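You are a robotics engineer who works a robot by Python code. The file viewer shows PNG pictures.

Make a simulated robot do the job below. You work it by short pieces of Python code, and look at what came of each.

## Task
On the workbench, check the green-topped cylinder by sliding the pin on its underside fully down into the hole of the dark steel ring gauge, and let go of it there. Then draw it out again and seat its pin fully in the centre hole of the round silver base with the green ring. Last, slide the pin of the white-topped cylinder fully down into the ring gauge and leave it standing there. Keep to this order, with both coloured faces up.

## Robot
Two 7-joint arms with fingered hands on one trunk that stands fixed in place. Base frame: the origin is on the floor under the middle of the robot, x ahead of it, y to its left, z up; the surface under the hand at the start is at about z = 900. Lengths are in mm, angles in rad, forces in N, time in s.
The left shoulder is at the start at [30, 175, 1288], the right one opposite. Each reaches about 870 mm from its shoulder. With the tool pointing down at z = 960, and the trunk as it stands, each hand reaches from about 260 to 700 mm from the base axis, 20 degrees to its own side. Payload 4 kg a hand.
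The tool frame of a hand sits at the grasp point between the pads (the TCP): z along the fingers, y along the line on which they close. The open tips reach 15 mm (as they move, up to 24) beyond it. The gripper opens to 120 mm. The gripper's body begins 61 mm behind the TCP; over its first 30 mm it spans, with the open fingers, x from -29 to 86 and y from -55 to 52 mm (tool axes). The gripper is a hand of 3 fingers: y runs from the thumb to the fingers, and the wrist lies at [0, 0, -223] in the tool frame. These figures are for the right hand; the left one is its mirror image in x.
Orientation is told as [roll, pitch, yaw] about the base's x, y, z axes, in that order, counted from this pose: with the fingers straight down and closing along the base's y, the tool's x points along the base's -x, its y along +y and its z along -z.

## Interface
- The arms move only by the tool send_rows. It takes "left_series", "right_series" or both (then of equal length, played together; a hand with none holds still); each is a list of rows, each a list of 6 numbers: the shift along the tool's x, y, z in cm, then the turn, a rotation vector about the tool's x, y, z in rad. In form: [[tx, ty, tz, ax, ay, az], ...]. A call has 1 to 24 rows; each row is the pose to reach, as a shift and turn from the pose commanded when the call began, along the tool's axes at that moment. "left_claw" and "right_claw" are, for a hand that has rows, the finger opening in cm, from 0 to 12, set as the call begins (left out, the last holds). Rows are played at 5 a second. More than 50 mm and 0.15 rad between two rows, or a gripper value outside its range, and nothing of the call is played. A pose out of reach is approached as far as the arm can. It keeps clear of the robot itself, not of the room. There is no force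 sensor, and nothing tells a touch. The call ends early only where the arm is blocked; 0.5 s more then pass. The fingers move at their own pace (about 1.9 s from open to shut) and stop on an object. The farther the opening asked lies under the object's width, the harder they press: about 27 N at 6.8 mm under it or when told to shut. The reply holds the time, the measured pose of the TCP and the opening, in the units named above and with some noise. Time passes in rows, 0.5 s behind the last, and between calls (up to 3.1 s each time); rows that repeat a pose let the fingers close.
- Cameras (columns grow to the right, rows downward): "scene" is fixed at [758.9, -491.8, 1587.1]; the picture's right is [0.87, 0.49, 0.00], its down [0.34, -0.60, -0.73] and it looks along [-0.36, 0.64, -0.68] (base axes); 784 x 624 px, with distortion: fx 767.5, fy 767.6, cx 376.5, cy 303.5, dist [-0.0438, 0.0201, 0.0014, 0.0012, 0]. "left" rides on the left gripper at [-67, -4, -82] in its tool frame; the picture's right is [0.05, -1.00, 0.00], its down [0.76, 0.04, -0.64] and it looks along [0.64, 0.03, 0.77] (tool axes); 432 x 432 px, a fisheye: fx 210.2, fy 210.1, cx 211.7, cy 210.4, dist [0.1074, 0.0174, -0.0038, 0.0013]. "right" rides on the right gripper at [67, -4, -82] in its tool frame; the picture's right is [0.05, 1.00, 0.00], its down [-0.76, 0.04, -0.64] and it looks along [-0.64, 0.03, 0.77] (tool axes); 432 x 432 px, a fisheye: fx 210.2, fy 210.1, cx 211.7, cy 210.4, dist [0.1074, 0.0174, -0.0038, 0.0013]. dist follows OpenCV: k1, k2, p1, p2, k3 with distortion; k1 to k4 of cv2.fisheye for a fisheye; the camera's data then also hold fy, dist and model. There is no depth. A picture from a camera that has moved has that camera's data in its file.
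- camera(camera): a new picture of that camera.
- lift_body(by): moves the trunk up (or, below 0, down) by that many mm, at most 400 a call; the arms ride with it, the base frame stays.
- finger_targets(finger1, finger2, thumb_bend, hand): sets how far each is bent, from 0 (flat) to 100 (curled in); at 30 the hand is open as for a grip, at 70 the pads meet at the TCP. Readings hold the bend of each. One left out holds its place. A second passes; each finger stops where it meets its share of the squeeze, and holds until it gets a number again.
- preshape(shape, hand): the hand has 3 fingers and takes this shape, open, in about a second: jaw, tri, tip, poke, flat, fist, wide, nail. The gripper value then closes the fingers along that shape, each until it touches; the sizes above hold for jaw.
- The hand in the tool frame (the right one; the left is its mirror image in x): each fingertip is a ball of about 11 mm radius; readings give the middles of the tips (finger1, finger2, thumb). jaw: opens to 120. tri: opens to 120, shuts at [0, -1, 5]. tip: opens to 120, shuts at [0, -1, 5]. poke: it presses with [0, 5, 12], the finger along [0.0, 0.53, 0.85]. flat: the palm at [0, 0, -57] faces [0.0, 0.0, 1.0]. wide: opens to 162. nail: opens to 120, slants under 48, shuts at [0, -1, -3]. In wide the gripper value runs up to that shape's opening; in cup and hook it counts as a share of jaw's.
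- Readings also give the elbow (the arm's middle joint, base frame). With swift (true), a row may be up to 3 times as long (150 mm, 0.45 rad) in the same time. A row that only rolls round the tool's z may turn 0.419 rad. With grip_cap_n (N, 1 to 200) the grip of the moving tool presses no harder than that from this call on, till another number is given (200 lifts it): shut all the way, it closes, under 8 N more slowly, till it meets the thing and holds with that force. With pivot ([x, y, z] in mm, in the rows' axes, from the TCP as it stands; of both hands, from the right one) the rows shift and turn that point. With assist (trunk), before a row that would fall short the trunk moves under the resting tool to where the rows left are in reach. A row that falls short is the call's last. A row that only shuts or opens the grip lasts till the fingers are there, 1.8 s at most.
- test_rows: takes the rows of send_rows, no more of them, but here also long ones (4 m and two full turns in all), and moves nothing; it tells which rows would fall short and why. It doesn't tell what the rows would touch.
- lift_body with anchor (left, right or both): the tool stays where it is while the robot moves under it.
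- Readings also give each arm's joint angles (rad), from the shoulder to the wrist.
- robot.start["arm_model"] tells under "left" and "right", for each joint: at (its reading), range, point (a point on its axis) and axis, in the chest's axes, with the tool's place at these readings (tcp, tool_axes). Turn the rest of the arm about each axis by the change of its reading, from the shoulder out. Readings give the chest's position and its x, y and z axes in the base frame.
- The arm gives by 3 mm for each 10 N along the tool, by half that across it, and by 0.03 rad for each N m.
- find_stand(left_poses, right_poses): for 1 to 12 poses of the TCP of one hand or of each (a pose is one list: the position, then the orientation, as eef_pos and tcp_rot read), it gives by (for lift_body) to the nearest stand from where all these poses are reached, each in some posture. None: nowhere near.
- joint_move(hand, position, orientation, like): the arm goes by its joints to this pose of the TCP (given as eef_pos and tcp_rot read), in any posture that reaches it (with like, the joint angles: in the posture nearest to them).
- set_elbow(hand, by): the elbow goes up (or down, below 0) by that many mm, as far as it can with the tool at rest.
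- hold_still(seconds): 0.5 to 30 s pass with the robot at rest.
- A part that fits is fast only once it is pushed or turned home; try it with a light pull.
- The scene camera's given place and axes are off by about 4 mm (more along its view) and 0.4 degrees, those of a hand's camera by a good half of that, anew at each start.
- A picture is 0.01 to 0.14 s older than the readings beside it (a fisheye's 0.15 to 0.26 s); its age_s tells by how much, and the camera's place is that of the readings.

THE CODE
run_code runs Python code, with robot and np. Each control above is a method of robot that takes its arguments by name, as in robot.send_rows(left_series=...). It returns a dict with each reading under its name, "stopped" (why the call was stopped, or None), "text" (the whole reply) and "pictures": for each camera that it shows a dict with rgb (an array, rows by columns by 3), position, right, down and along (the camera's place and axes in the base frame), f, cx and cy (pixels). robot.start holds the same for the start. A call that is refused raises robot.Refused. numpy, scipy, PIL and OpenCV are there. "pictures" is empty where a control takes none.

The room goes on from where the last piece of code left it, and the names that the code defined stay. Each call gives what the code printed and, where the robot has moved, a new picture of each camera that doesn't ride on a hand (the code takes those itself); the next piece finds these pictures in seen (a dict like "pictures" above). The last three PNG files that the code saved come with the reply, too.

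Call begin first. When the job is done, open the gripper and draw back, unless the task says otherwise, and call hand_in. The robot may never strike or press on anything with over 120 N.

Request:
begin()

```text
The code runs in /workdir/runs/start0.
time_s: 0.0
left_eef_pos: [549.9, 288.7, 1200.3]
left_tcp_rot: [-0.001, -0.001, 0.001]
left_gripper_width: 120.0
left_shape: jaw
left_bend: [30.0, 30.0, 30.0]
left_fingertips: [[-15.3, 70.4, 5.1], [15.6, 70.9, 4.9], [-0.3, -71.9, 3.1]]
left_joint angles: [0.03, 0.628, -0.134, 1.335, -0.293, 1.148, 1.55]
left_elbow: [254.6, 269.2, 1517.6]
right_eef_pos: [495.0, -78.7, 1246.4]
right_tcp_rot: [0.0, 0.0, 0.0]
right_gripper_width: 120.2
right_shape: jaw
right_bend: [30.0, 30.0, 30.0]
right_fingertips: [[15.0, 69.9, 5.9], [-15.0, 70.4, 5.6], [0.2, -72.3, 2.6]]
right_joint angles: [-0.164, 0.565, 0.218, 1.553, -0.476, 1.206, -1.002]
right_elbow: [235.5, -225.1, 1548.5]
trunk travel left (down, up): [-350.0, 190.0]
chest position: [0.4, -0.3, 1288.4]
chest axes: [[1.0, 0.0, -0.0004], [0.0, 1.0, 0.0], [0.0004, 0.0, 1.0]]
at 0 s; pictures: scene
```

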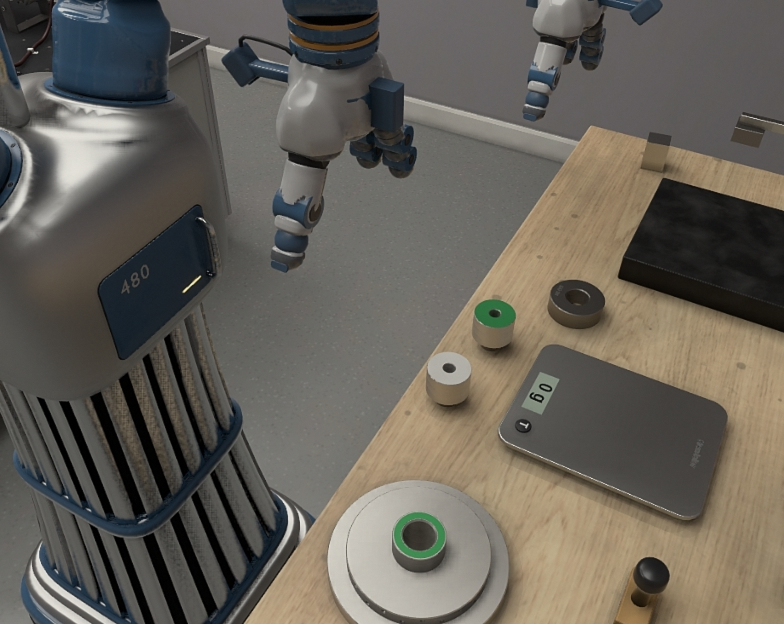

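```python
from PIL import Image
import cv2, json
print(robot.start.keys())
for k,v in robot.start.items():
    if k not in('pictures','text'): print(k, v)
print({k:(v if k!='rgb' else v.shape) for k,v in robot.start['pictures']['scene'].items()})
r=robot.camera(camera='right'); l=robot.camera(camera='left')
print(r['text'])
print({k:(v if k!='rgb' else v.shape) for k,v in r['pictures']['right'].items()})
def save(p,name,scale=2,crop=None):
    im=Image.fromarray(np.asarray(p['rgb']).astype(np.uint8))
    if crop: im=im.crop(crop)
    im=im.resize((int(im.width*scale),int(im.height*scale)),Image.LANCZOS); im.save(name)
save(r['pictures']['right'],'r.png'); save(l['pictures']['left'],'l.png')
save(robot.start['pictures']['scene'],'s.png',3,(320,250,660,624))
```

```text
dict_keys(['stopped', 'text', 'time_s', 'left_eef_pos', 'left_tcp_rot', 'left_gripper_width', 'left_shape', 'left_bend', 'left_fingertips', 'left_joint angles', 'left_elbow', 'right_eef_pos', 'right_tcp_rot', 'right_gripper_width', 'right_shape', 'right_bend', 'right_fingertips', 'right_joint angles', 'right_elbow', 'trunk travel left (down, up)', 'chest position', 'chest axes', 'pictures', 'arm_model'])
stopped None
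time_s 0.0
left_eef_pos [549.9, 288.7, 1200.3]
left_tcp_rot [-0.001, -0.001, 0.001]
left_gripper_width 120.0
left_shape jaw
left_bend [30.0, 30.0, 30.0]
left_fingertips [[-15.3, 70.4, 5.1], [15.6, 70.9, 4.9], [-0.3, -71.9, 3.1]]
left_joint angles [0.03, 0.628, -0.134, 1.335, -0.293, 1.148, 1.55]
left_elbow [254.6, 269.2, 1517.6]
right_eef_pos [495.0, -78.7, 1246.4]
right_tcp_rot [0.0, 0.0, 0.0]
right_gripper_width 120.2
right_shape jaw
right_bend [30.0, 30.0, 30.0]
right_fingertips [[15.0, 69.9, 5.9], [-15.0, 70.4, 5.6], [0.2, -72.3, 2.6]]
right_joint angles [-0.164, 0.565, 0.218, 1.553, -0.476, 1.206, -1.002]
right_elbow [235.5, -225.1, 1548.5]
trunk travel left (down, up) [-350.0, 190.0]
chest position [0.4, -0.3, 1288.4]
chest axes [[1.0, 0.0, -0.0004], [0.0, 1.0, 0.0], [0.0004, 0.0, 1.0]]
arm_model {'left': {'at': [0.02967, 0.62902, -0.13509, 1.33588, -0.29374, 1.14825, 1.55038], 'range': [[-2.25147, 2.25147], [-1.46608, 2.05949], [-2.56563, 2.56563], [0.03491, 2.56563], [-2.86234, 2.86234], [-2.00713, 2.00713], [-3.00197, 3.00197]], 'point': [[29.5, 120.1, -150.1], [29.4, 175.0, 0.2], [88.1, 204.3, 75.5], [253.7, 270.9, 229.4], [357.3, 283.4, 220.6], [547.8, 287.3, 135.0], [547.9, 287.3, 65.0]], 'axis': [[-0.0004, 0.3429, 0.9394], [-0.0296, 0.939, -0.3427], [-0.5878, -0.2937, -0.7538], [-0.1382, 0.9545, -0.2641], [-0.9121, -0.0187, 0.4096], [-0.0205, 0.9998, 0.0], [-0.0005, 0.0, 1.0]], 'slides': [False, False, False, False, False, False, False], 'tcp': [548.0, 287.3, -87.6], 'tool_axes': [[-1.0, -0.0001, -0.0005], [-0.0001, 1.0, 0.0], [0.0005, 0.0, -1.0]]}, 'right': {'at': [-0.16476, 0.56531, 0.21799, 1.55282, -0.477, 1.20585, -1.00217], 'range': [[-2.25147, 2.25147], [-1.46608, 2.05949], [-2.56563, 2.56563], [0.03491, 2.56563], [-2.86234, 2.86234], [-2.00713, 2.00713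], [-3.00197, 3.00197]], 'point': [[29.5, -120.2, -150.1], [29.4, -175.0, 0.2], [82.2, -195.7, 82.4], [233.2, -225.7, 260.9], [329.1, -184.0, 255.8], [493.5, -78.9, 181.3], [493.6, -78.9, 111.3]], 'axis': [[0.0004, 0.3429, -0.9394], [-0.1642, 0.9266, 0.3382], [0.5281, -0.207, 0.8236], [-0.3406, 0.8368, 0.4287], [0.7873, 0.503, -0.3566], [-0.5385, 0.8426, -0.0003], [0.0004, -0.0001, -1.0]], 'slides': [False, False, False, False, False, False, False], 'tcp': [493.6, -79.0, -41.3], 'tool_axes': [[-1.0, 0.0, -0.0004], [0.0, 1.0, -0.0001], [0.0004, -0.0001, -1.0]]}}
{'position': array([ 758.9, -491.8, 1587.1]), 'right': array([0.8715, 0.4904, 0.    ]), 'down': array([ 0.335 , -0.5953, -0.7304]), 'along': array([-0.3582,  0.6365, -0.6831]), 'f': 767.5, 'cx': 376.5, 'cy': 303.5, 'fy': 767.6, 'dist': array([-0.0438,  0.0201,  0.0014,  0.0012,  0.    ]), 'model': 'radial', 'age_s': 0.092, 'rgb': (624, 784, 3)}
taken
{'position': array([ 427.9,  -82. , 1328.6]), 'right': array([-5.280e-02,  9.986e-01,  7.000e-04]), 'down': array([0.765 , 0.04  , 0.6427]), 'along': array([ 0.6418,  0.0345, -0.7661]), 'f': 210.2, 'cx': 211.7, 'cy': 210.4, 'fy': 210.1, 'dist': array([ 0.1074,  0.0174, -0.0038,  0.0013]), 'model': 'fisheye', 'age_s': 0.203, 'rgb': (432, 432, 3)}
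at 0 s; pictures: r.png, l.png, s.png
```

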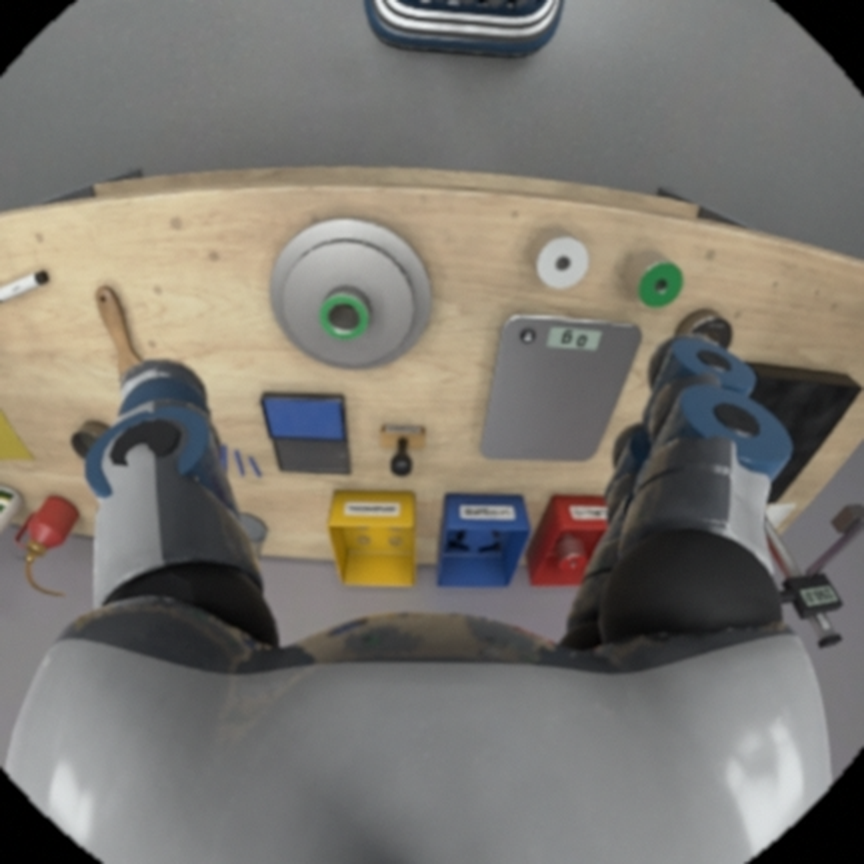

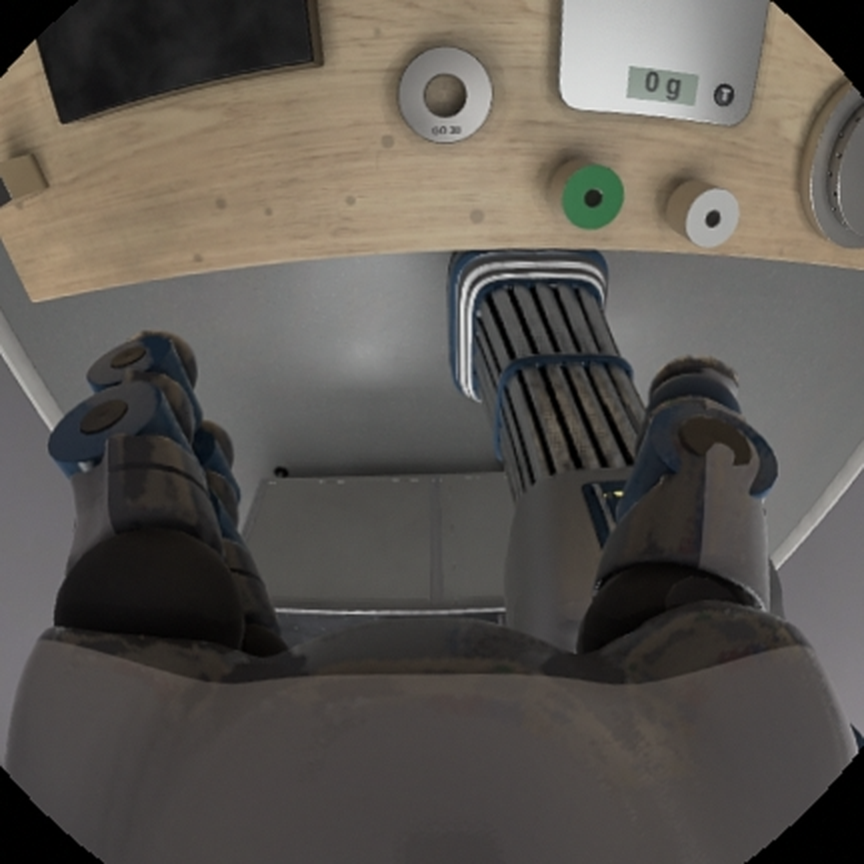

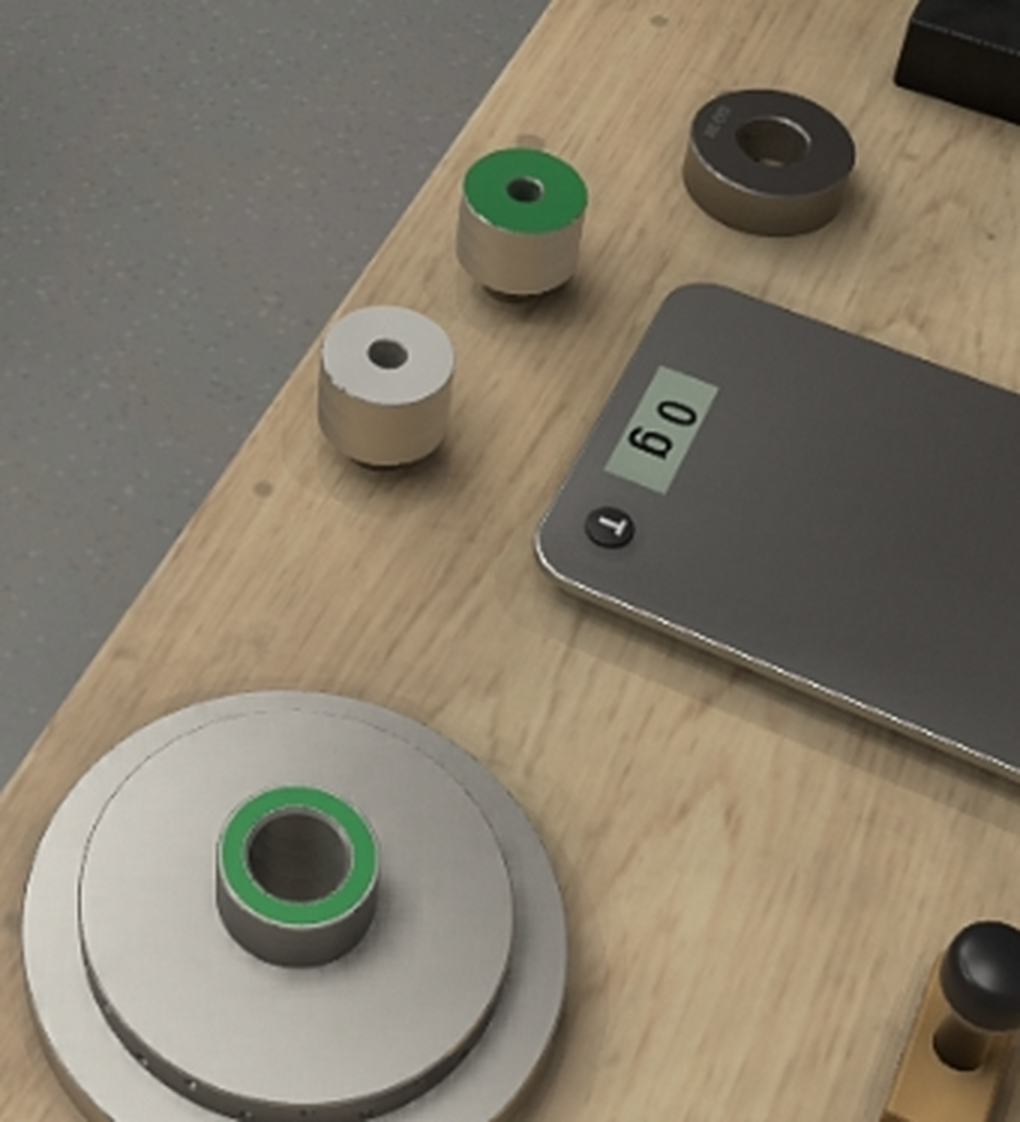

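```python
from scipy.spatial.transform import Rotation as Rot
from scipy.optimize import least_squares
from scipy import ndimage as ndi
def camR(p):
    M=np.array([p['right'],p['down'],p['along']],float).T
    u,_,vt=np.linalg.svd(M); return u@vt
def proj_c(p,Xc):
    Xc=np.atleast_2d(Xc); d=p['dist']
    if p['model']=='fisheye':
        rr=np.hypot(Xc[:,0],Xc[:,1])+1e-12; th=np.arctan2(rr,Xc[:,2])
        td=th*(1+d[0]*th**2+d[1]*th**4+d[2]*th**6+d[3]*th**8)
        x=td*Xc[:,0]/rr; y=td*Xc[:,1]/rr
    else:
        a=Xc[:,0]/Xc[:,2]; b=Xc[:,1]/Xc[:,2]; r2=a*a+b*b
        k=1+d[0]*r2+d[1]*r2**2+d[4]*r2**3
        x=a*k+2*d[2]*a*b+d[3]*(r2+2*a*a); y=b*k+d[2]*(r2+2*b*b)+2*d[3]*a*b
    return np.stack([p['f']*x+p['cx'],p['fy']*y+p['cy']],1)
def proj(p,X):
    return proj_c(p,(np.atleast_2d(X)-p['position'])@camR(p))
def ray_c(p,uv):
    uv=np.atleast_2d(np.array(uv,float)); d=p['dist']
    x=(uv[:,0]-p['cx'])/p['f']; y=(uv[:,1]-p['cy'])/p['fy']
    if p['model']=='fisheye':
        td=np.hypot(x,y)+1e-12; th=td.copy()
        for i in range(30):
            f=th*(1+d[0]*th**2+d[1]*th**4+d[2]*th**6+d[3]*th**8)-td
            df=1+3*d[0]*th**2+5*d[1]*th**4+7*d[2]*th**6+9*d[3]*th**8
            th-=f/df
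        v=np.stack([np.sin(th)*x/td,np.sin(th)*y/td,np.cos(th)],1)
    else:
        a=x.copy();b=y.copy()
        for i in range(30):
            r2=a*a+b*b;k=1+d[0]*r2+d[1]*r2**2+d[4]*r2**3
            a,b=(x-2*d[2]*a*b-d[3]*(r2+2*a*a))/k,(y-d[2]*(r2+2*b*b)-2*d[3]*a*b)/k
        v=np.stack([a,b,np.ones_like(a)],1); v/=np.linalg.norm(v,axis=1)[:,None]
    return v
def ray(p,uv): return ray_c(p,uv)@camR(p).T
def onz(p,uv,z):
    v=ray(p,uv); t=(z-p['position'][2])/v[:,2]; return p['position']+v*t[:,None]
def tri(obs):
    A=np.zeros((3,3));b=np.zeros(3)
    for p,uv in obs:
        v=ray(p,uv)[0];M=np.eye(3)-np.outer(v,v);A+=M;b+=M@p['position']
    X=np.linalg.solve(A,b)
    return X,[np.round(proj(p,X)[0]-np.array(uv),1) for p,uv in obs]
S0=robot.start['pictures']['scene'];R0=r['pictures']['right'];L0=l['pictures']['left']
def sc(u,v): return (320+(u+.5)/3-.5,250+(v+.5)/3-.5)
def h2(u,v): return ((u+.5)/2-.5,(v+.5)/2-.5)
print('green',tri([(S0,sc(525,190)),(R0,h2(660,285)),(L0,h2(593,197))]))
print('white',tri([(S0,sc(387,354)),(R0,h2(563,263)),(L0,h2(712,218))]))
print('gauge',tri([(S0,sc(772,140)),(L0,h2(445,95))]))
print('base',tri([(S0,sc(298,855)),(R0,h2(344,316))]))
print('corner',tri([(S0,(590,126)),(L0,h2(33,301))]))
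print('knot',tri([(S0,sc(659,20)),(L0,h2(388,142))]))
```

```text
green (array([554.42046014, 158.40019866, 950.9785632 ]), [array([-1.1, -1.9]), array([-0.8, -0.4]), array([-0.2, -1.5])])
white (array([544.25756855,  51.38546023, 952.00644538]), [array([-1.1, -2.7]), array([-1.1, -0.5]), array([-0.3, -1.7])])
gauge (array([626.27492096, 268.06555667, 920.03807713]), [array([-1. , -0.2]), array([-0.2, -0.8])])
base (array([ 612.30795612, -151.06403575,  951.48669877]), [array([ 0.4, -0.1]), array([-0.1, -0.1])])
corner (array([492.41507967, 768.74739032, 877.98044334]), [array([-0.2, -0.1]), array([-0.1, -0.2])])
knot (array([576.93495305, 308.72004525, 932.28581268]), [array([12.6,  2.8]), array([ 3.2, 10.9])])
at 0 s; pictures: none, as the robot has not moved
```

```python
import time
for i in range(3):
    o=robot.hold_still(seconds=0.5); print(o['time_s'],o['left_eef_pos'],o['left_tcp_rot'],o['right_eef_pos'],o['right_tcp_rot'])
for pose in ([612,-151,985,0,0,0],[612,-151,985,0,0,-0.5],[612,-151,985,0,-0.1,-0.5],[612,-151,985,0,-0.2,-0.5],[626,268,950,0,0,0],[544,51,935,0,0,0],[545,-20,935,0,0,0]):
    try: print('L',pose,robot.find_stand(left_poses=[pose])['text'])
    except Exception as e: print('L',pose,e)
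for pose in ([612,-151,985,0,0,0],[626,268,950,0,0,0],[554,158,935,0,0,0],[544,51,935,0,0,0]):
    try: print('R',pose,robot.find_stand(right_poses=[pose])['text'])
    except Exception as e: print('R',pose,e)
```

```text
0.5 [549.9, 288.6, 1200.2] [-0.001, -0.001, 0.001] [495.0, -78.6, 1246.3] [0.0, 0.0, 0.0]
1.0 [549.9, 288.7, 1200.3] [-0.001, -0.001, 0.001] [495.0, -78.7, 1246.4] [0.0, 0.0, 0.0]
1.5 [549.9, 288.7, 1200.3] [-0.001, -0.001, 0.001] [495.0, -78.7, 1246.4] [0.0, 0.0, 0.0]
L [612, -151, 985, 0, 0, 0] by: None
L [612, -151, 985, 0, 0, -0.5] by: None
L [612, -151, 985, 0, -0.1, -0.5] by: None
L [612, -151, 985, 0, -0.2, -0.5] by: None
L [626, 268, 950, 0, 0, 0] by: -100.0
L [544, 51, 935, 0, 0, 0] by: -100.0
L [545, -20, 935, 0, 0, 0] by: 100.0
R [612, -151, 985, 0, 0, 0] by: 0.0
R [626, 268, 950, 0, 0, 0] by: None
R [554, 158, 935, 0, 0, 0] by: None
R [544, 51, 935, 0, 0, 0] by: -100.0
at 2 s; pictures: scene
```

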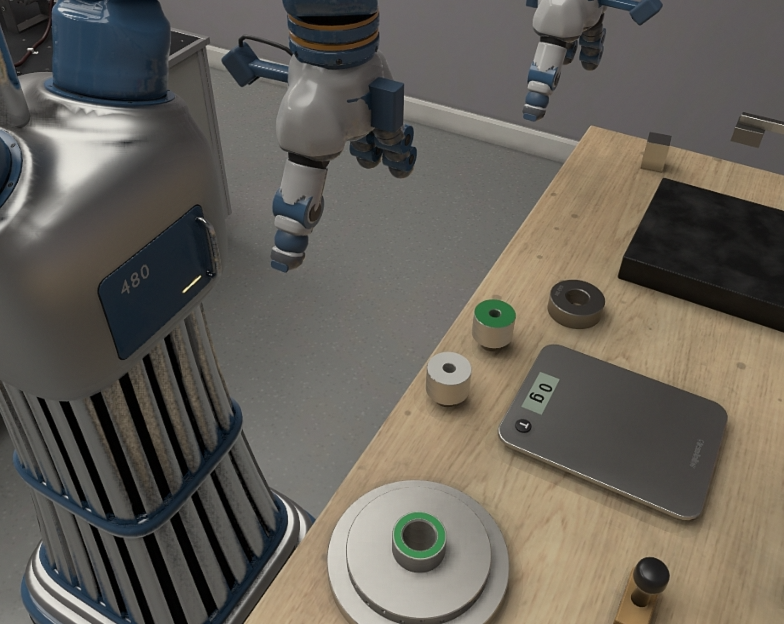

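```python
RZ0=np.diag([-1.,1,-1])
def rpy2R(rpy): return Rot.from_euler('xyz',rpy).as_matrix()@RZ0
def R2rpy(R): return Rot.from_matrix(R@RZ0.T).as_euler('xyz')
last=o
def meas(h,o=None):
    o=o or last
    return np.array(o[h+'_eef_pos'],float),rpy2R(o[h+'_tcp_rot'])
cmd={h:meas(h) for h in('left','right')}
def mkrows(h,wps,step=30,astep=0.1):
    p0,Rc=cmd[h]; rows=[]; pp,Rp=p0,Rc
    for p,R in wps:
        p=np.array(p,float); rv=Rot.from_matrix(Rp.T@R).as_rotvec()
        n=max(1,int(np.ceil(max(np.linalg.norm(p-pp)/step,np.linalg.norm(rv)/astep)-1e-9)))
        for i in range(1,n+1):
            q=pp+(p-pp)*i/n; Rq=Rp@Rot.from_rotvec(rv*i/n).as_matrix()
            rows.append((q,Rq))
        pp,Rp=p,R
    return rows
def rel(h,poses):
    p0,Rc=cmd[h]
    return [[float(x) for x in np.r_[Rc.T@(q-p0)/10,Rot.from_matrix(Rc.T@Rq).as_rotvec()]] for q,Rq in poses]
def report(h,o=None):
    o=o or last; p,R=meas(h,o)
    print(h,'t',o['time_s'],'pos',p,'rot',o[h+'_tcp_rot'],'err',np.round(p-cmd[h][0],2),'rerr',np.round(Rot.from_matrix(R@cmd[h][1].T).as_rotvec(),4),'w',o[h+'_gripper_width'],'stop',o['stopped'])
def go(h,p=None,rpy=None,claw=None,step=30,astep=0.1,hold=0,R=None,quiet=False,wps=None,**kw):
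    global last
    if wps is None:
        if p is None: p=cmd[h][0]
        if R is None: R=cmd[h][1] if rpy is None else rpy2R(rpy)
        wps=[(p,R)]
    poses=mkrows(h,wps,step,astep); poses+= [poses[-1]]*hold
    while poses:
        ch,poses=poses[:24],poses[24:]
        a={h+'_series':rel(h,ch)}
        if claw is not None: a[h+'_claw']=claw/10
        last=robot.send_rows(**a,**kw); cmd[h]=ch[-1]
        if last['stopped']:
            print('STOPPED',last['text']); report(h); cmd[h]=meas(h); return last
    if not quiet: report(h)
    return last
def test(h,p,rpy):
    return robot.test_rows(**{h+'_series':rel(h,mkrows(h,[(p,rpy2R(rpy))],50,0.3))})['text']
shots=[]
def shot(h,tag=''):
    global last
    last=robot.hold_still(seconds=0.5)
    p=robot.camera(camera=h)['pictures'][h]
    p['tag']=tag;p['hand']=h
    if h!='scene': p['tcp'],p['R']=meas(h); p['tips']=last[h+'_fingertips']
    shots.append(p); p['i']=len(shots)-1
    return p
last=robot.lift_body(by=-100)
print(last['text'])
cmd={h:meas(h) for h in('left','right')}
a=shot('left');b=shot('right')
save(a,'l.png');save(b,'r.png')
```

```text
time_s: 3.3
left_eef_pos: [549.5, 287.3, 1101.3]
left_tcp_rot: [-0.001, -0.001, 0.001]
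left_gripper_width: 120.0
left_shape: jaw
left_bend: [30.0, 30.0, 30.0]
left_fingertips: [[-15.3, 70.4, 5.1], [15.6, 70.9, 4.9], [-0.3, -71.9, 3.1]]
left_joint angles: [0.033, 0.628, -0.129, 1.333, -0.297, 1.152, 1.552]
left_elbow: [254.6, 270.2, 1414.9]
right_eef_pos: [494.9, -79.0, 1148.0]
right_tcp_rot: [0.0, 0.0, 0.0]
right_gripper_width: 120.2
right_shape: jaw
right_bend: [30.0, 30.0, 30.0]
right_fingertips: [[15.0, 69.9, 5.9], [-15.0, 70.4, 5.6], [0.2, -72.3, 2.6]]
right_joint angles: [-0.164, 0.564, 0.218, 1.552, -0.476, 1.208, -1.004]
right_elbow: [230.7, -228.5, 1451.1]
trunk travel left (down, up): [-250.0, 290.0]
chest position: [-0.5, 0.4, 1188.7]
chest axes: [[1.0, 0.0, -0.0002], [0.0, 1.0, 0.0], [0.0002, 0.0, 1.0]]
at 4 s; pictures: scene, l.png, r.png
```

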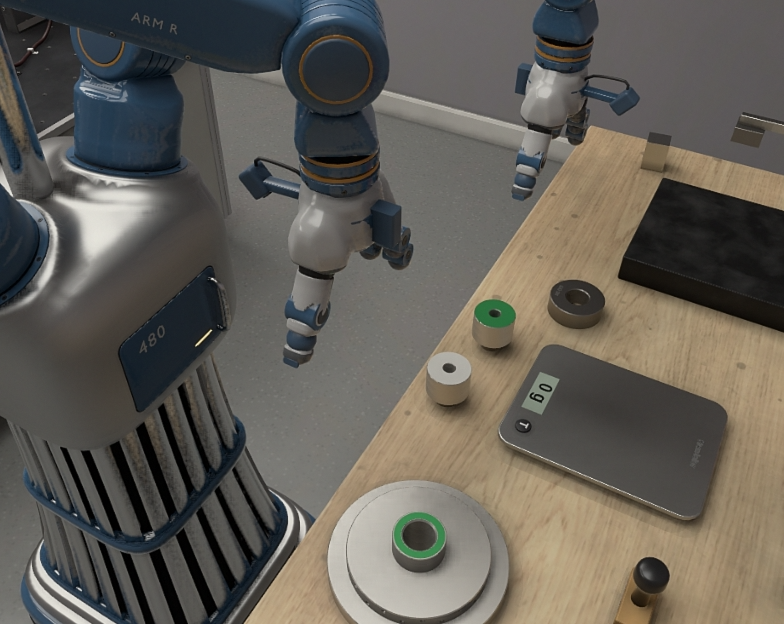

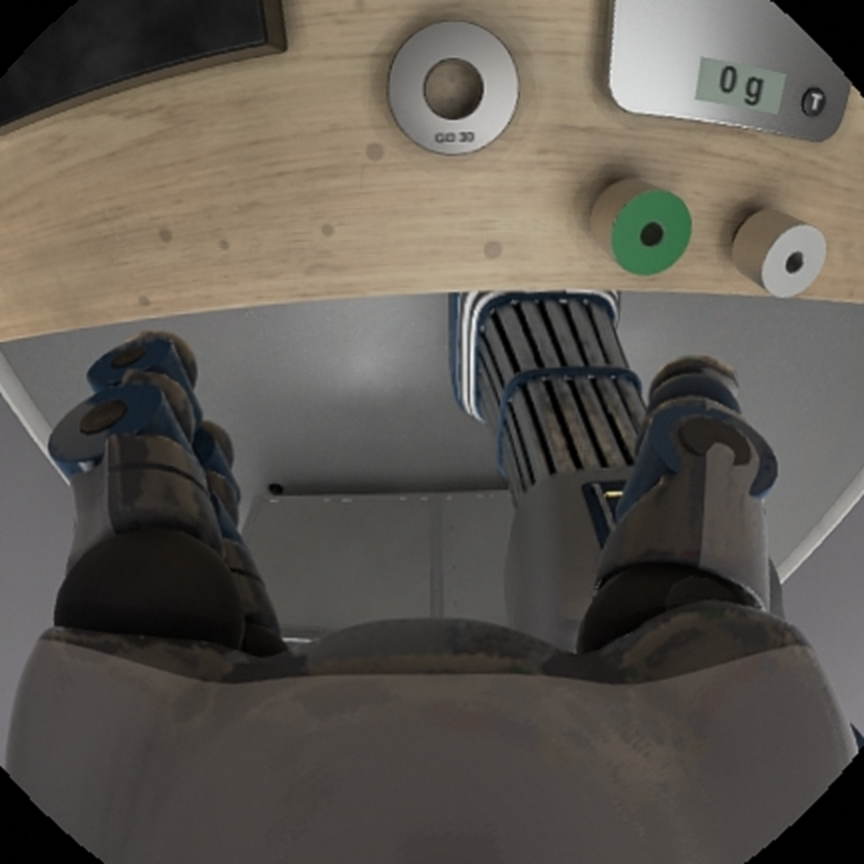

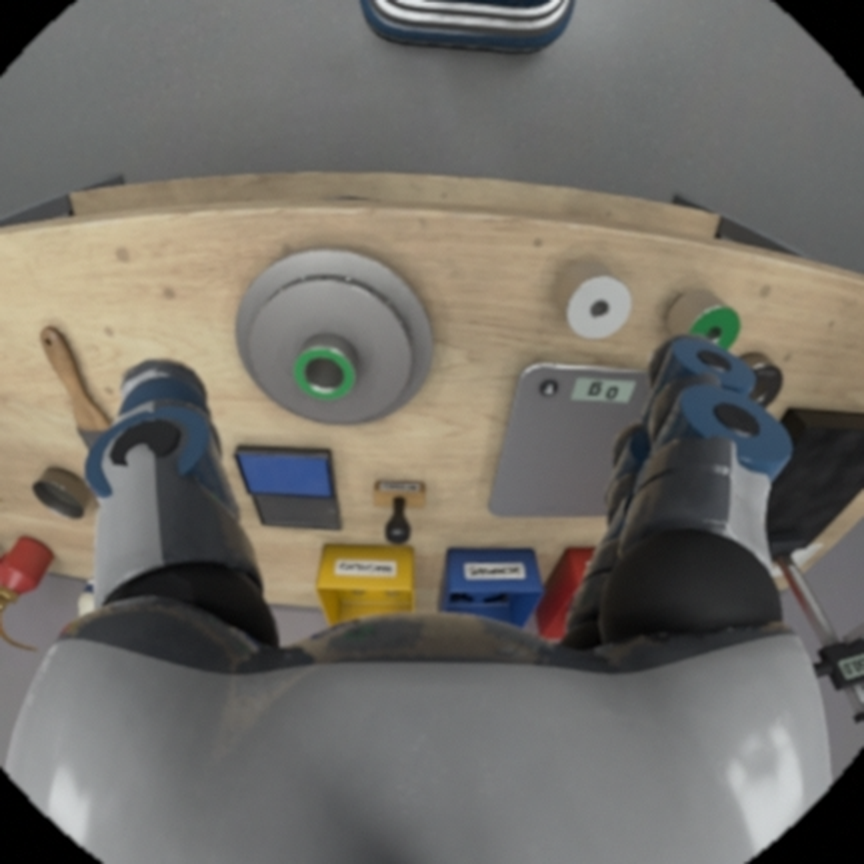

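```python
go('right',[520,-220,1120],[0,0,0],hold=1); shot('right')
for p,rpy in [([570,268,1020],[0,0,0]),([600,200,1010],[0,0,0]),([554,158,1010],[0,0,0]),([500,200,1010],[0,0,0]),([560,220,1020],[0,0,-0.8]),([580,200,1020],[0,0,-1.57]),([600,268,1010],[0,0,-1.57])]:
    go('left',p,rpy,hold=1); shot('left')
def sheet(ps,name,cols=3,scale=1):
    ims=[cv2.resize(np.asarray(p['rgb'] if isinstance(p,dict) else p).astype(np.uint8),None,fx=scale,fy=scale,interpolation=cv2.INTER_CUBIC) for p in ps]
    h,w=ims[0].shape[:2]; rows=(len(ims)+cols-1)//cols
    out=np.zeros((rows*h,cols*w,3),np.uint8)
    for i,im in enumerate(ims): out[i//cols*h:(i//cols+1)*h,i%cols*w:(i%cols+1)*w]=im
    Image.fromarray(out).save(name)
sheet(shots[2:],'sheet.png',3)
print(last['left_joint angles'])
```

```text
right t 5.9 pos [ 517.9 -220.4 1116. ] rot [0.0, 0.002, 0.0] err [-2.1 -0.4 -4. ] rerr [0.    0.002 0.   ] w 120.2 stop None
left t 7.6 pos [ 569.5  269.5 1020.7] rot [-0.001, -0.001, 0.001] err [-0.5  1.5  0.7] rerr [-0.001 -0.001  0.001] w 120.0 stop None
left t 9.2 pos [ 599.3  201.1 1009.8] rot [-0.001, 0.001, 0.001] err [-0.7  1.1 -0.2] rerr [-0.001  0.001  0.001] w 120.0 stop None
left t 10.9 pos [ 553.4  156.5 1008.4] rot [-0.001, -0.001, 0.001] err [-0.6 -1.5 -1.6] rerr [-0.001 -0.001  0.001] w 120.0 stop None
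left t 12.4 pos [ 499.7  201.9 1010.2] rot [-0.001, -0.003, 0.001] err [-0.3  1.9  0.2] rerr [-0.001 -0.003  0.001] w 120.0 stop None
left t 14.9 pos [ 559.4  221.9 1018.8] rot [-0.007, 0.0, -0.806] err [-0.6  1.9 -1.2] rerr [-0.0049  0.005  -0.006 ] w 120.0 stop None
left t 17.8 pos [ 578.7  200.7 1018. ] rot [-0.001, 0.001, -1.57] err [-1.3  0.7 -2. ] rerr [0.001 0.001 0.   ] w 120.0 stop None
left t 19.6 pos [ 598.6  269.5 1008.4] rot [-0.001, 0.001, -1.568] err [-1.4  1.5 -1.6] rerr [0.001 0.001 0.002] w 120.0 stop None
[0.22, 0.904, 0.175, 1.14, -0.543, 1.127, 0.131]
at 20 s; pictures: scene, sheet.png
```

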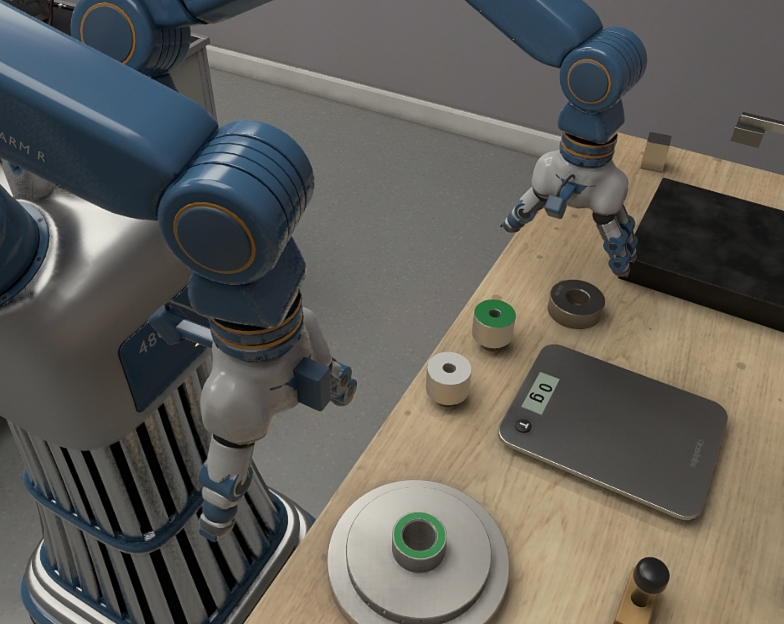

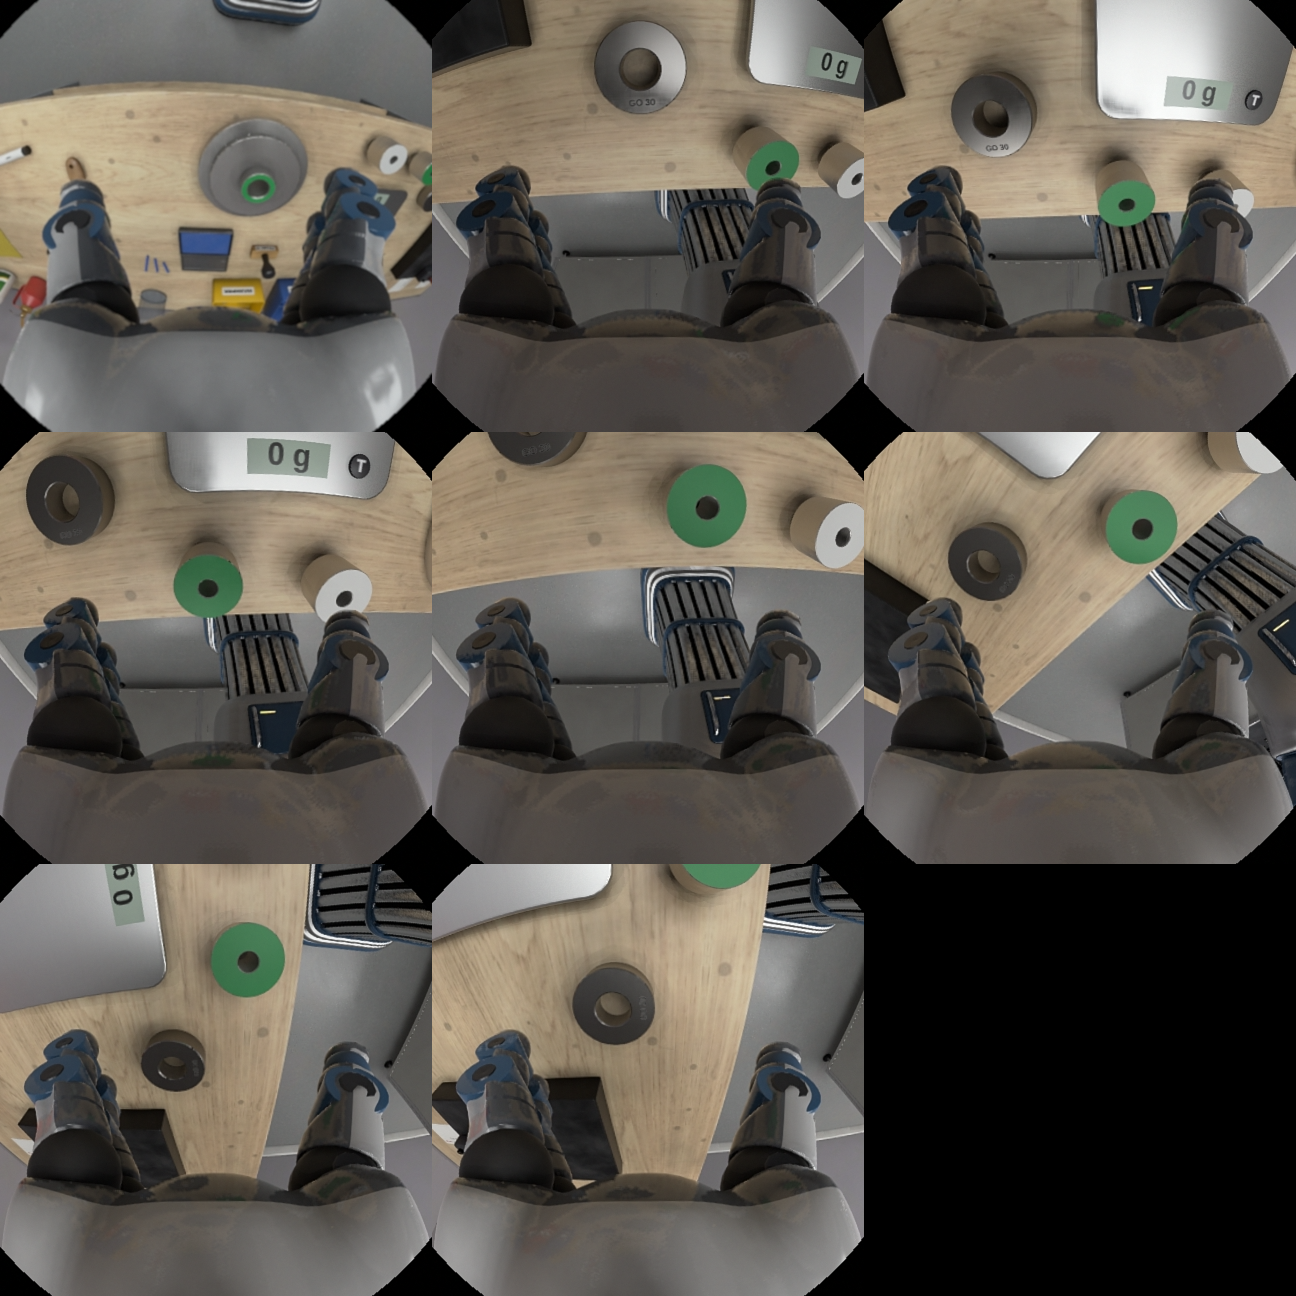

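```python
def rect(p,c,half=45,res=0.2,pf=None):
    n=int(2*half/res); g=(np.arange(n)+.5)*res-half
    # image: right = -y, down = -x
    X=np.stack([c[0]-g[:,None]+0*g[None,:],c[1]-g[None,:]+0*g[:,None],np.full((n,n),float(c[2]))],-1).reshape(-1,3)
    uv=(pf or proj)(p,X).astype(np.float32).reshape(n,n,2)
    return cv2.remap(np.asarray(p['rgb']).astype(np.uint8),uv[...,0],uv[...,1],cv2.INTER_CUBIC)
Ls=[s for s in shots if s['hand']=='left']
sheet([rect(s,[626,268,922],45,0.25) for s in Ls],'g.png',4)
sheet([rect(s,[554,158,951],45,0.25) for s in Ls],'c.png',4)
for s in Ls: print(s['i'],s['R'].T@(s['position']-s['tcp']),Rot.from_matrix(s['R'].T@camR(s)).as_rotvec())
```

```text
0 [-67.27853279  -3.7493291  -82.12905428] [-0.56149884  0.52892642 -1.449553  ]
3 [-66.97813309  -3.8487293  -81.82925498] [-0.55969427  0.5283087  -1.44937237]
4 [-67.01093292  -4.35196279 -84.86274382] [-0.55801518  0.52815522 -1.44924483]
5 [-67.18173289  -2.0507309  -83.63085118] [-0.55960686  0.52947133 -1.45014696]
6 [-66.57793349  -3.9482296  -81.72955558] [-0.56100327  0.52894182 -1.44828352]
7 [-65.98828047  -4.50557571 -83.27446564] [-0.55686823  0.52870864 -1.45009288]
8 [-67.81465739  -3.63663554 -82.56426058] [-0.5552579   0.52737148 -1.44939734]
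9 [-66.61505837  -3.63527875 -82.16306193] [-0.55565352  0.52686441 -1.45008978]
at 20 s; pictures: g.png, c.png
```

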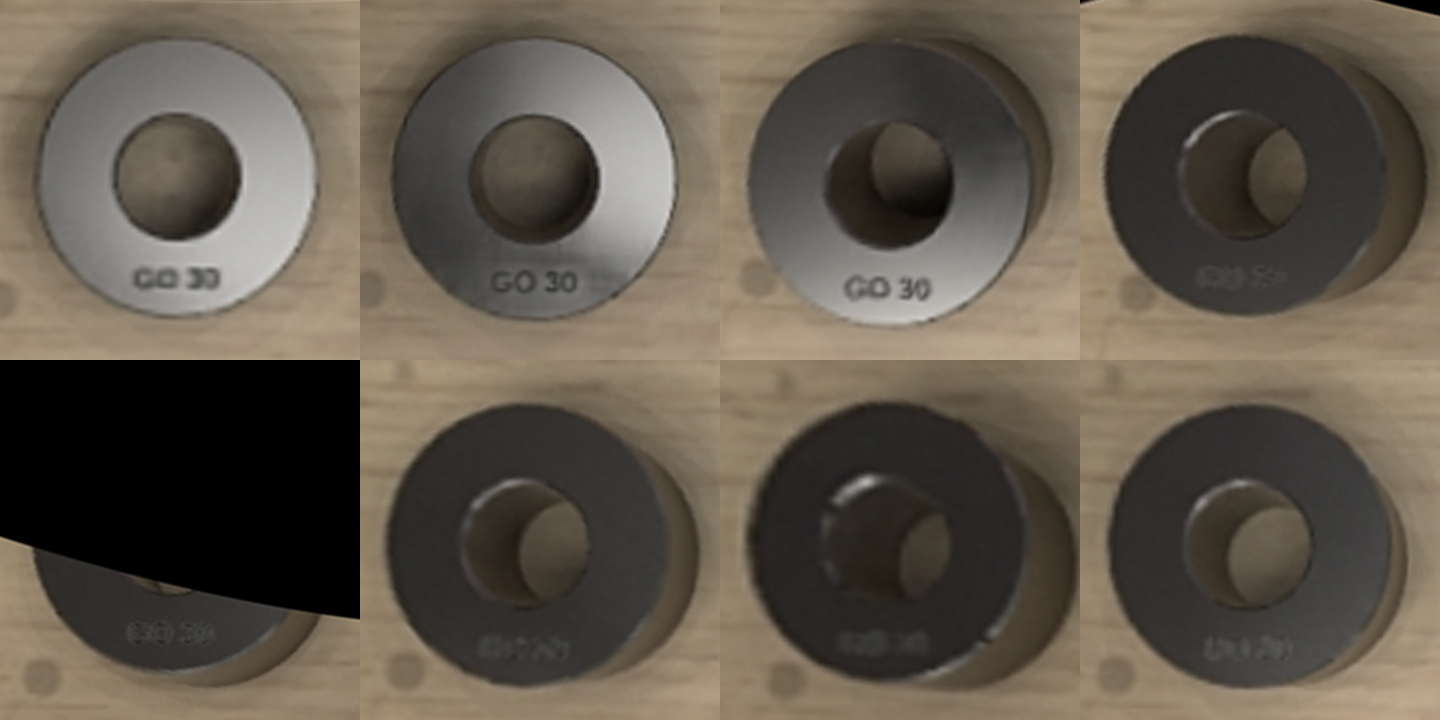

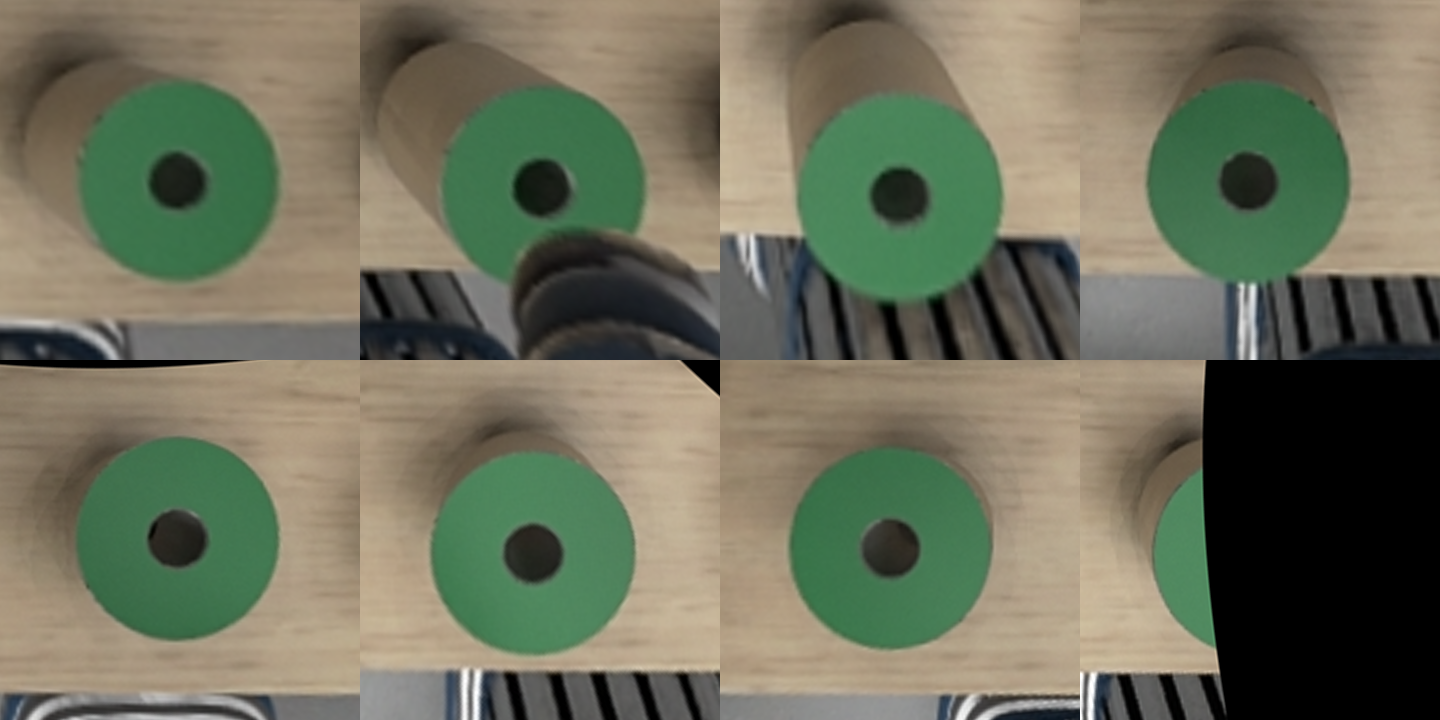

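```python
def probe(h,n=5):
    global last
    for i in range(n):
        last=robot.hold_still(seconds=0.5); p=robot.camera(camera=h); pp=p['pictures'][h]; t,R=meas(h)
        print(last['time_s'],t,last[h+'_tcp_rot'],pp['position'],np.round(R.T@(pp['position']-t),2),last['chest position'],last[h+'_joint angles'])
probe('left',3)
o=go('left',[600,200,1010],[0,0,0],hold=0)
print(o.keys(), o['pictures'].keys())
probe('left',6)
```

```text
20.6 [ 598.   269.2 1009.5] [-0.001, 0.001, -1.57] [ 594.5  202.5 1091.6] [-66.62  -3.64 -82.16] [-0.3, 0.4, 1188.7] [0.22, 0.904, 0.175, 1.14, -0.543, 1.127, 0.131]
21.1 [ 598.   269.2 1009.5] [-0.001, 0.001, -1.57] [ 594.6  202.5 1091.6] [-66.62  -3.54 -82.16] [-0.2, 0.4, 1188.7] [0.22, 0.904, 0.175, 1.14, -0.543, 1.127, 0.131]
21.6 [ 598.   269.2 1009.5] [-0.001, 0.001, -1.57] [ 594.6  202.5 1091.6] [-66.62  -3.54 -82.16] [-0.2, 0.4, 1188.7] [0.22, 0.904, 0.175, 1.14, -0.543, 1.127, 0.131]
left t 25.3 pos [ 599.3  199.9 1008.2] rot [0.005, -0.001, -0.002] err [-0.7 -0.1 -1.8] rerr [ 0.005 -0.001 -0.002] w 120.0 stop None
dict_keys(['stopped', 'text', 'time_s', 'left_eef_pos', 'left_tcp_rot', 'left_gripper_width', 'left_shape', 'left_bend', 'left_fingertips', 'left_joint angles', 'left_elbow', 'right_eef_pos', 'right_tcp_rot', 'right_gripper_width', 'right_shape', 'right_bend', 'right_fingertips', 'right_joint angles', 'right_elbow', "left joints allow a turn about the tool's z of", 'trunk travel left (down, up)', 'chest position', 'chest axes', 'pictures']) dict_keys([])
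25.8 [ 599.3  200.  1008.3] [0.004, -0.001, -0.003] [ 665.   196.7 1091.8] [-65.79  -2.77 -83.45] [0.5, -0.0, 1189.1] [-0.065, 0.922, -0.145, 1.192, -0.279, 1.04, 1.688]
26.3 [ 599.4  200.  1008.3] [0.004, -0.001, -0.003] [ 665.   196.7 1091.8] [-65.69  -2.77 -83.45] [0.6, -0.0, 1189.1] [-0.065, 0.922, -0.145, 1.192, -0.279, 1.04, 1.686]
26.8 [ 599.4  200.  1008.3] [0.004, -0.001, -0.003] [ 665.   196.7 1091.8] [-65.69  -2.77 -83.45] [0.6, -0.0, 1189.1] [-0.065, 0.922, -0.145, 1.192, -0.279, 1.04, 1.686]
27.4 [ 599.4  200.  1008.3] [0.004, -0.001, -0.003] [ 665.   196.7 1091.8] [-65.69  -2.77 -83.45] [0.6, -0.0, 1189.1] [-0.065, 0.922, -0.145, 1.192, -0.279, 1.04, 1.686]
27.9 [ 599.4  200.  1008.3] [0.004, -0.001, -0.003] [ 665.   196.7 1091.8] [-65.69  -2.77 -83.45] [0.6, -0.0, 1189.1] [-0.065, 0.922, -0.145, 1.192, -0.279, 1.04, 1.686]
28.4 [ 599.4  200.  1008.3] [0.004, -0.001, -0.003] [ 665.   196.7 1091.8] [-65.69  -2.77 -83.45] [0.6, -0.0, 1189.1] [-0.065, 0.922, -0.145, 1.192, -0.279, 1.04, 1.686]
at 28 s; pictures: scene
```

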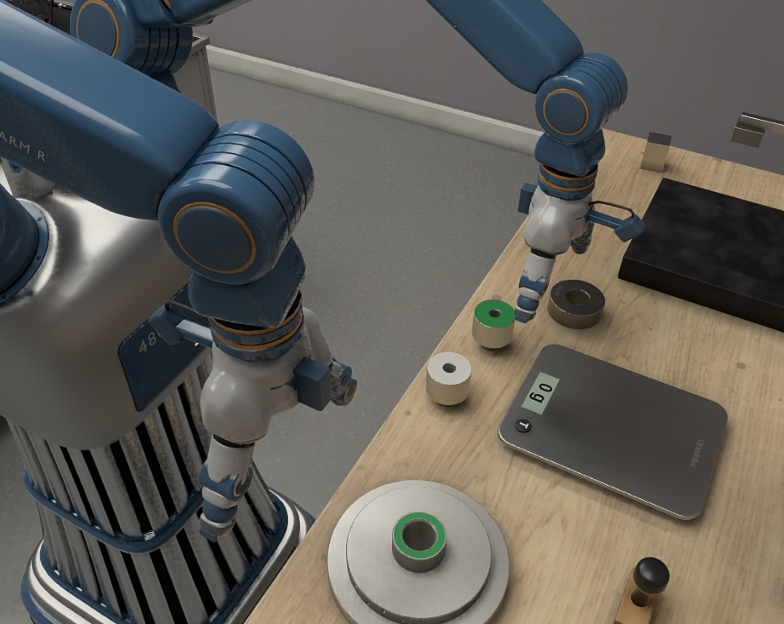

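```python
import pickle
def img(p):
    if 'f32' not in p: p['f32']=np.asarray(p['rgb']).astype(np.float32)
    return p['f32']
def samp(p,uv):
    im=img(p); sh=uv.shape[:-1]; u=uv[...,0].ravel(); v=uv[...,1].ravel()
    return np.stack([ndi.map_coordinates(im[...,k],[v,u],order=1,mode='nearest') for k in range(3)],-1).reshape(*sh,3)
def circ(c,r,a,ax=None):
    if ax is None: return np.array(c,float)+r*np.stack([np.cos(a),np.sin(a),0*a],1)
    ax=np.array(ax,float)/np.linalg.norm(ax); e1=np.cross([0,1,0],ax); e1/=np.linalg.norm(e1); e2=np.cross(ax,e1)
    return np.array(c,float)+r*(np.cos(a)[:,None]*e1+np.sin(a)[:,None]*e2)
def edges(p,c,r,feat=None,sign=0,w=4,n=90,thr=4,pf=None,ax=None):
    pf=pf or proj
    a=np.arange(n)*2*np.pi/n
    P=pf(p,circ(c,r,a,ax)); T=pf(p,circ(c,r,a+0.01,ax))-pf(p,circ(c,r,a-0.01,ax)); T/=np.linalg.norm(T,axis=1)[:,None]
    N=np.stack([T[:,1],-T[:,0]],1); O=pf(p,circ(c,r*1.02,a,ax))-P; N*=np.sign((N*O).sum(1))[:,None]
    s=np.arange(-w-1.5,w+1.51,0.25)
    v=sum(samp(p,P[:,None]+N[:,None]*s[None,:,None]+T[:,None]*k) for k in(-0.7,0,0.7))/3
    if feat is None:
        g=np.linalg.norm(ndi.gaussian_filter1d(v,2.5,axis=1,order=1),axis=2)*4
    else:
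        g=ndi.gaussian_filter1d(v@np.array(feat,float),2.5,axis=1,order=1)*4
        g=np.abs(g) if sign==0 else g*sign
    H,W=img(p).shape[:2]; out=[]
    for i in range(n):
        if not(3<P[i,0]<W-4 and 3<P[i,1]<H-4): continue
        j=6+np.argmax(g[i,6:-6])
        if j in(6,len(s)-7) or g[i,j]<thr: continue
        d=0.5*(g[i,j-1]-g[i,j+1])/(g[i,j-1]-2*g[i,j]+g[i,j+1]-1e-9)
        out.append(P[i]+N[i]*(s[j]+d*0.25))
    return np.array(out).reshape(-1,2)
GF=[-0.5,1,-0.5]; LUM=[1/3]*3
def fit2(p,E,z,r=None,bp=None):
    X=(bp or onz)(p,E,z)[:,:2]; c=X.mean(0)
    f=lambda q: np.linalg.norm(X-q[:2],axis=1)-(q[2] if r is None else r)
    q=least_squares(f,[*c,np.linalg.norm(X-c,axis=1).mean()],loss='cauchy',f_scale=0.25)
    return q.x,np.median(np.abs(q.fun)),len(X)
for s in Ls[:-1]:
    c=[554,158,951]
    for w in(6,2):
        E=edges(s,c,25.3,GF,-1,w); q,e,n=fit2(s,E,951); c=[q[0],q[1],951]
    print(s['i'],np.round(q,2),round(e,2),n,s['position'])
for s in Ls:
    if s['i']==6: continue
    c=[626,268,922]
    for w in(5,2):
        E=edges(s,c,35,None,0,w); q,e,n=fit2(s,E,922); c=[q[0],q[1],922]
    print(s['i'],np.round(q,2),round(e,2),n)
Rm=Rot.from_matrix([s['R'].T@camR(s) for s in Ls]).mean().as_matrix()
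for s in Ls:
    Rt=camR(s)@Rm.T; print(s['i'],np.round(s['position']-Rt@np.array([-67,-4,-82.3]),1),s['tcp'],np.round(R2rpy(Rt),4),np.round(R2rpy(s['R']),4))
```

```text
0 [553.65 158.31  24.82] 0.06 90 [ 616.3  284.5 1182.4]
3 [551.75 157.07  25.3 ] 0.05 71 [ 636.5  265.8 1102.7]
4 [549.37 157.91  25.68] 0.09 90 [ 666.5  196.8 1094.6]
5 [553.35 160.93  25.17] 0.05 90 [ 620.4  154.5 1092. ]
6 [554.27 158.57  25.24] 0.04 90 [ 567.   197.  1092.5]
7 [550.51 159.69  25.31] 0.05 90 [ 602.2  171.3 1102.1]
8 [551.88 160.47  25.04] 0.03 90 [ 575.2  132.8 1100.6]
0 [626.73 268.62  34.15] 0.06 90
3 [625.77 269.72  35.31] 0.13 90
4 [625.12 271.04  35.19] 0.11 88
5 [626.99 272.15  34.89] 0.19 90
7 [624.7  271.28  35.34] 0.11 89
8 [625.73 271.72  34.59] 0.24 90
9 [624.33 270.53  35.52] 0.07 88
0 [ 549.2  288.5 1100.2] [ 549.1  288.1 1100.2] [0.0007 0.0013 0.0009] [-0.001 -0.001  0.001]
3 [ 569.5  269.7 1020.4] [ 569.6  269.5 1020.8] [-0.0002 -0.0002  0.0007] [-0.001 -0.001  0.001]
4 [ 599.4  200.6 1012.3] [ 599.4  201.  1009.8] [-0.0013  0.0006  0.0007] [-0.001  0.001  0.001]
5 [ 553.4  158.3 1009.7] [ 553.3  156.4 1008.3] [-0.0006  0.0004  0.0018] [-0.001 -0.001  0.001]
6 [ 499.9  201.  1010.3] [ 500.5  200.8 1010.7] [-0.0001  0.0011 -0.0002] [-0.001 -0.001  0.001]
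7 [ 558.2  221.8 1019.7] [ 559.3  221.6 1018.8] [-7.000e-03 -8.000e-04 -8.032e-01] [-0.006  0.    -0.804]
8 [ 578.9  199.7 1018.2] [ 578.7  200.7 1018.1] [-0.0026 -0.0016 -1.5701] [-1.00e-03  1.00e-03 -1.57e+00]
9 [ 598.3  269.4 1009.2] [ 598.   269.2 1009.5] [-0.0019 -0.0018 -1.5697] [-1.00e-03  1.00e-03 -1.57e+00]
at 28 s; pictures: none, as the robot has not moved
```

```python
shot('left')
for p,rpy in [([560,110,1010],[0,0,0]),([530,60,1020],[0,0,0]),([540,110,1030],[0,0,-1.2]),([520,160,1020],[0,0,-2.4]),([560,250,1010],[0,0,-3.0]),([580,250,1020],[0,0,-1.57]),([580,230,1030],[0,0,0.7]),([590,262,990],[0,0,0])]:
    go('left',p,rpy,astep=0.14); shot('left')
sheet(shots[10:],'sheet.png',3)
```

```text
left t 30.1 pos [ 558.5  109.8 1007.4] rot [0.004, -0.001, -0.002] err [-1.5 -0.2 -2.6] rerr [ 0.004 -0.001 -0.002] w 120.0 stop None
left t 31.4 pos [ 529.6   61.7 1018.5] rot [0.004, -0.002, -0.001] err [-0.4  1.7 -1.5] rerr [ 0.004 -0.002 -0.001] w 120.0 stop None
left t 34.0 pos [ 538.1  109.6 1028.5] rot [0.002, 0.002, -1.203] err [-1.9 -0.4 -1.5] rerr [ 0.0026 -0.0011 -0.003 ] w 120.0 stop None
left t 36.7 pos [ 518.9  160.3 1018.1] rot [0.003, 0.003, -2.402] err [-1.1  0.3 -1.9] rerr [-0.0002 -0.0042 -0.002 ] w 120.0 stop None
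left t 38.7 pos [ 560.   248.9 1008.1] rot [-0.001, 0.004, -3.003] err [ 0.  -1.1 -1.9] rerr [ 0.0015 -0.0038 -0.003 ] w 120.0 stop None
left t 41.9 pos [ 580.7  249.6 1016.9] rot [-0.002, 0.0, -1.574] err [ 0.7 -0.4 -3.1] rerr [ 0.     0.002 -0.004] w 120.0 stop None
left t 46.3 pos [ 579.1  230.6 1028.3] rot [0.0, 0.001, 0.703] err [-0.9  0.6 -1.7] rerr [-0.0006  0.0008  0.003 ] w 120.0 stop None
left t 48.1 pos [588.8 262.5 989.4] rot [-0.001, 0.005, -0.002] err [-1.2  0.5 -0.6] rerr [-0.001  0.005 -0.002] w 120.0 stop None
at 49 s; pictures: scene, sheet.png
```

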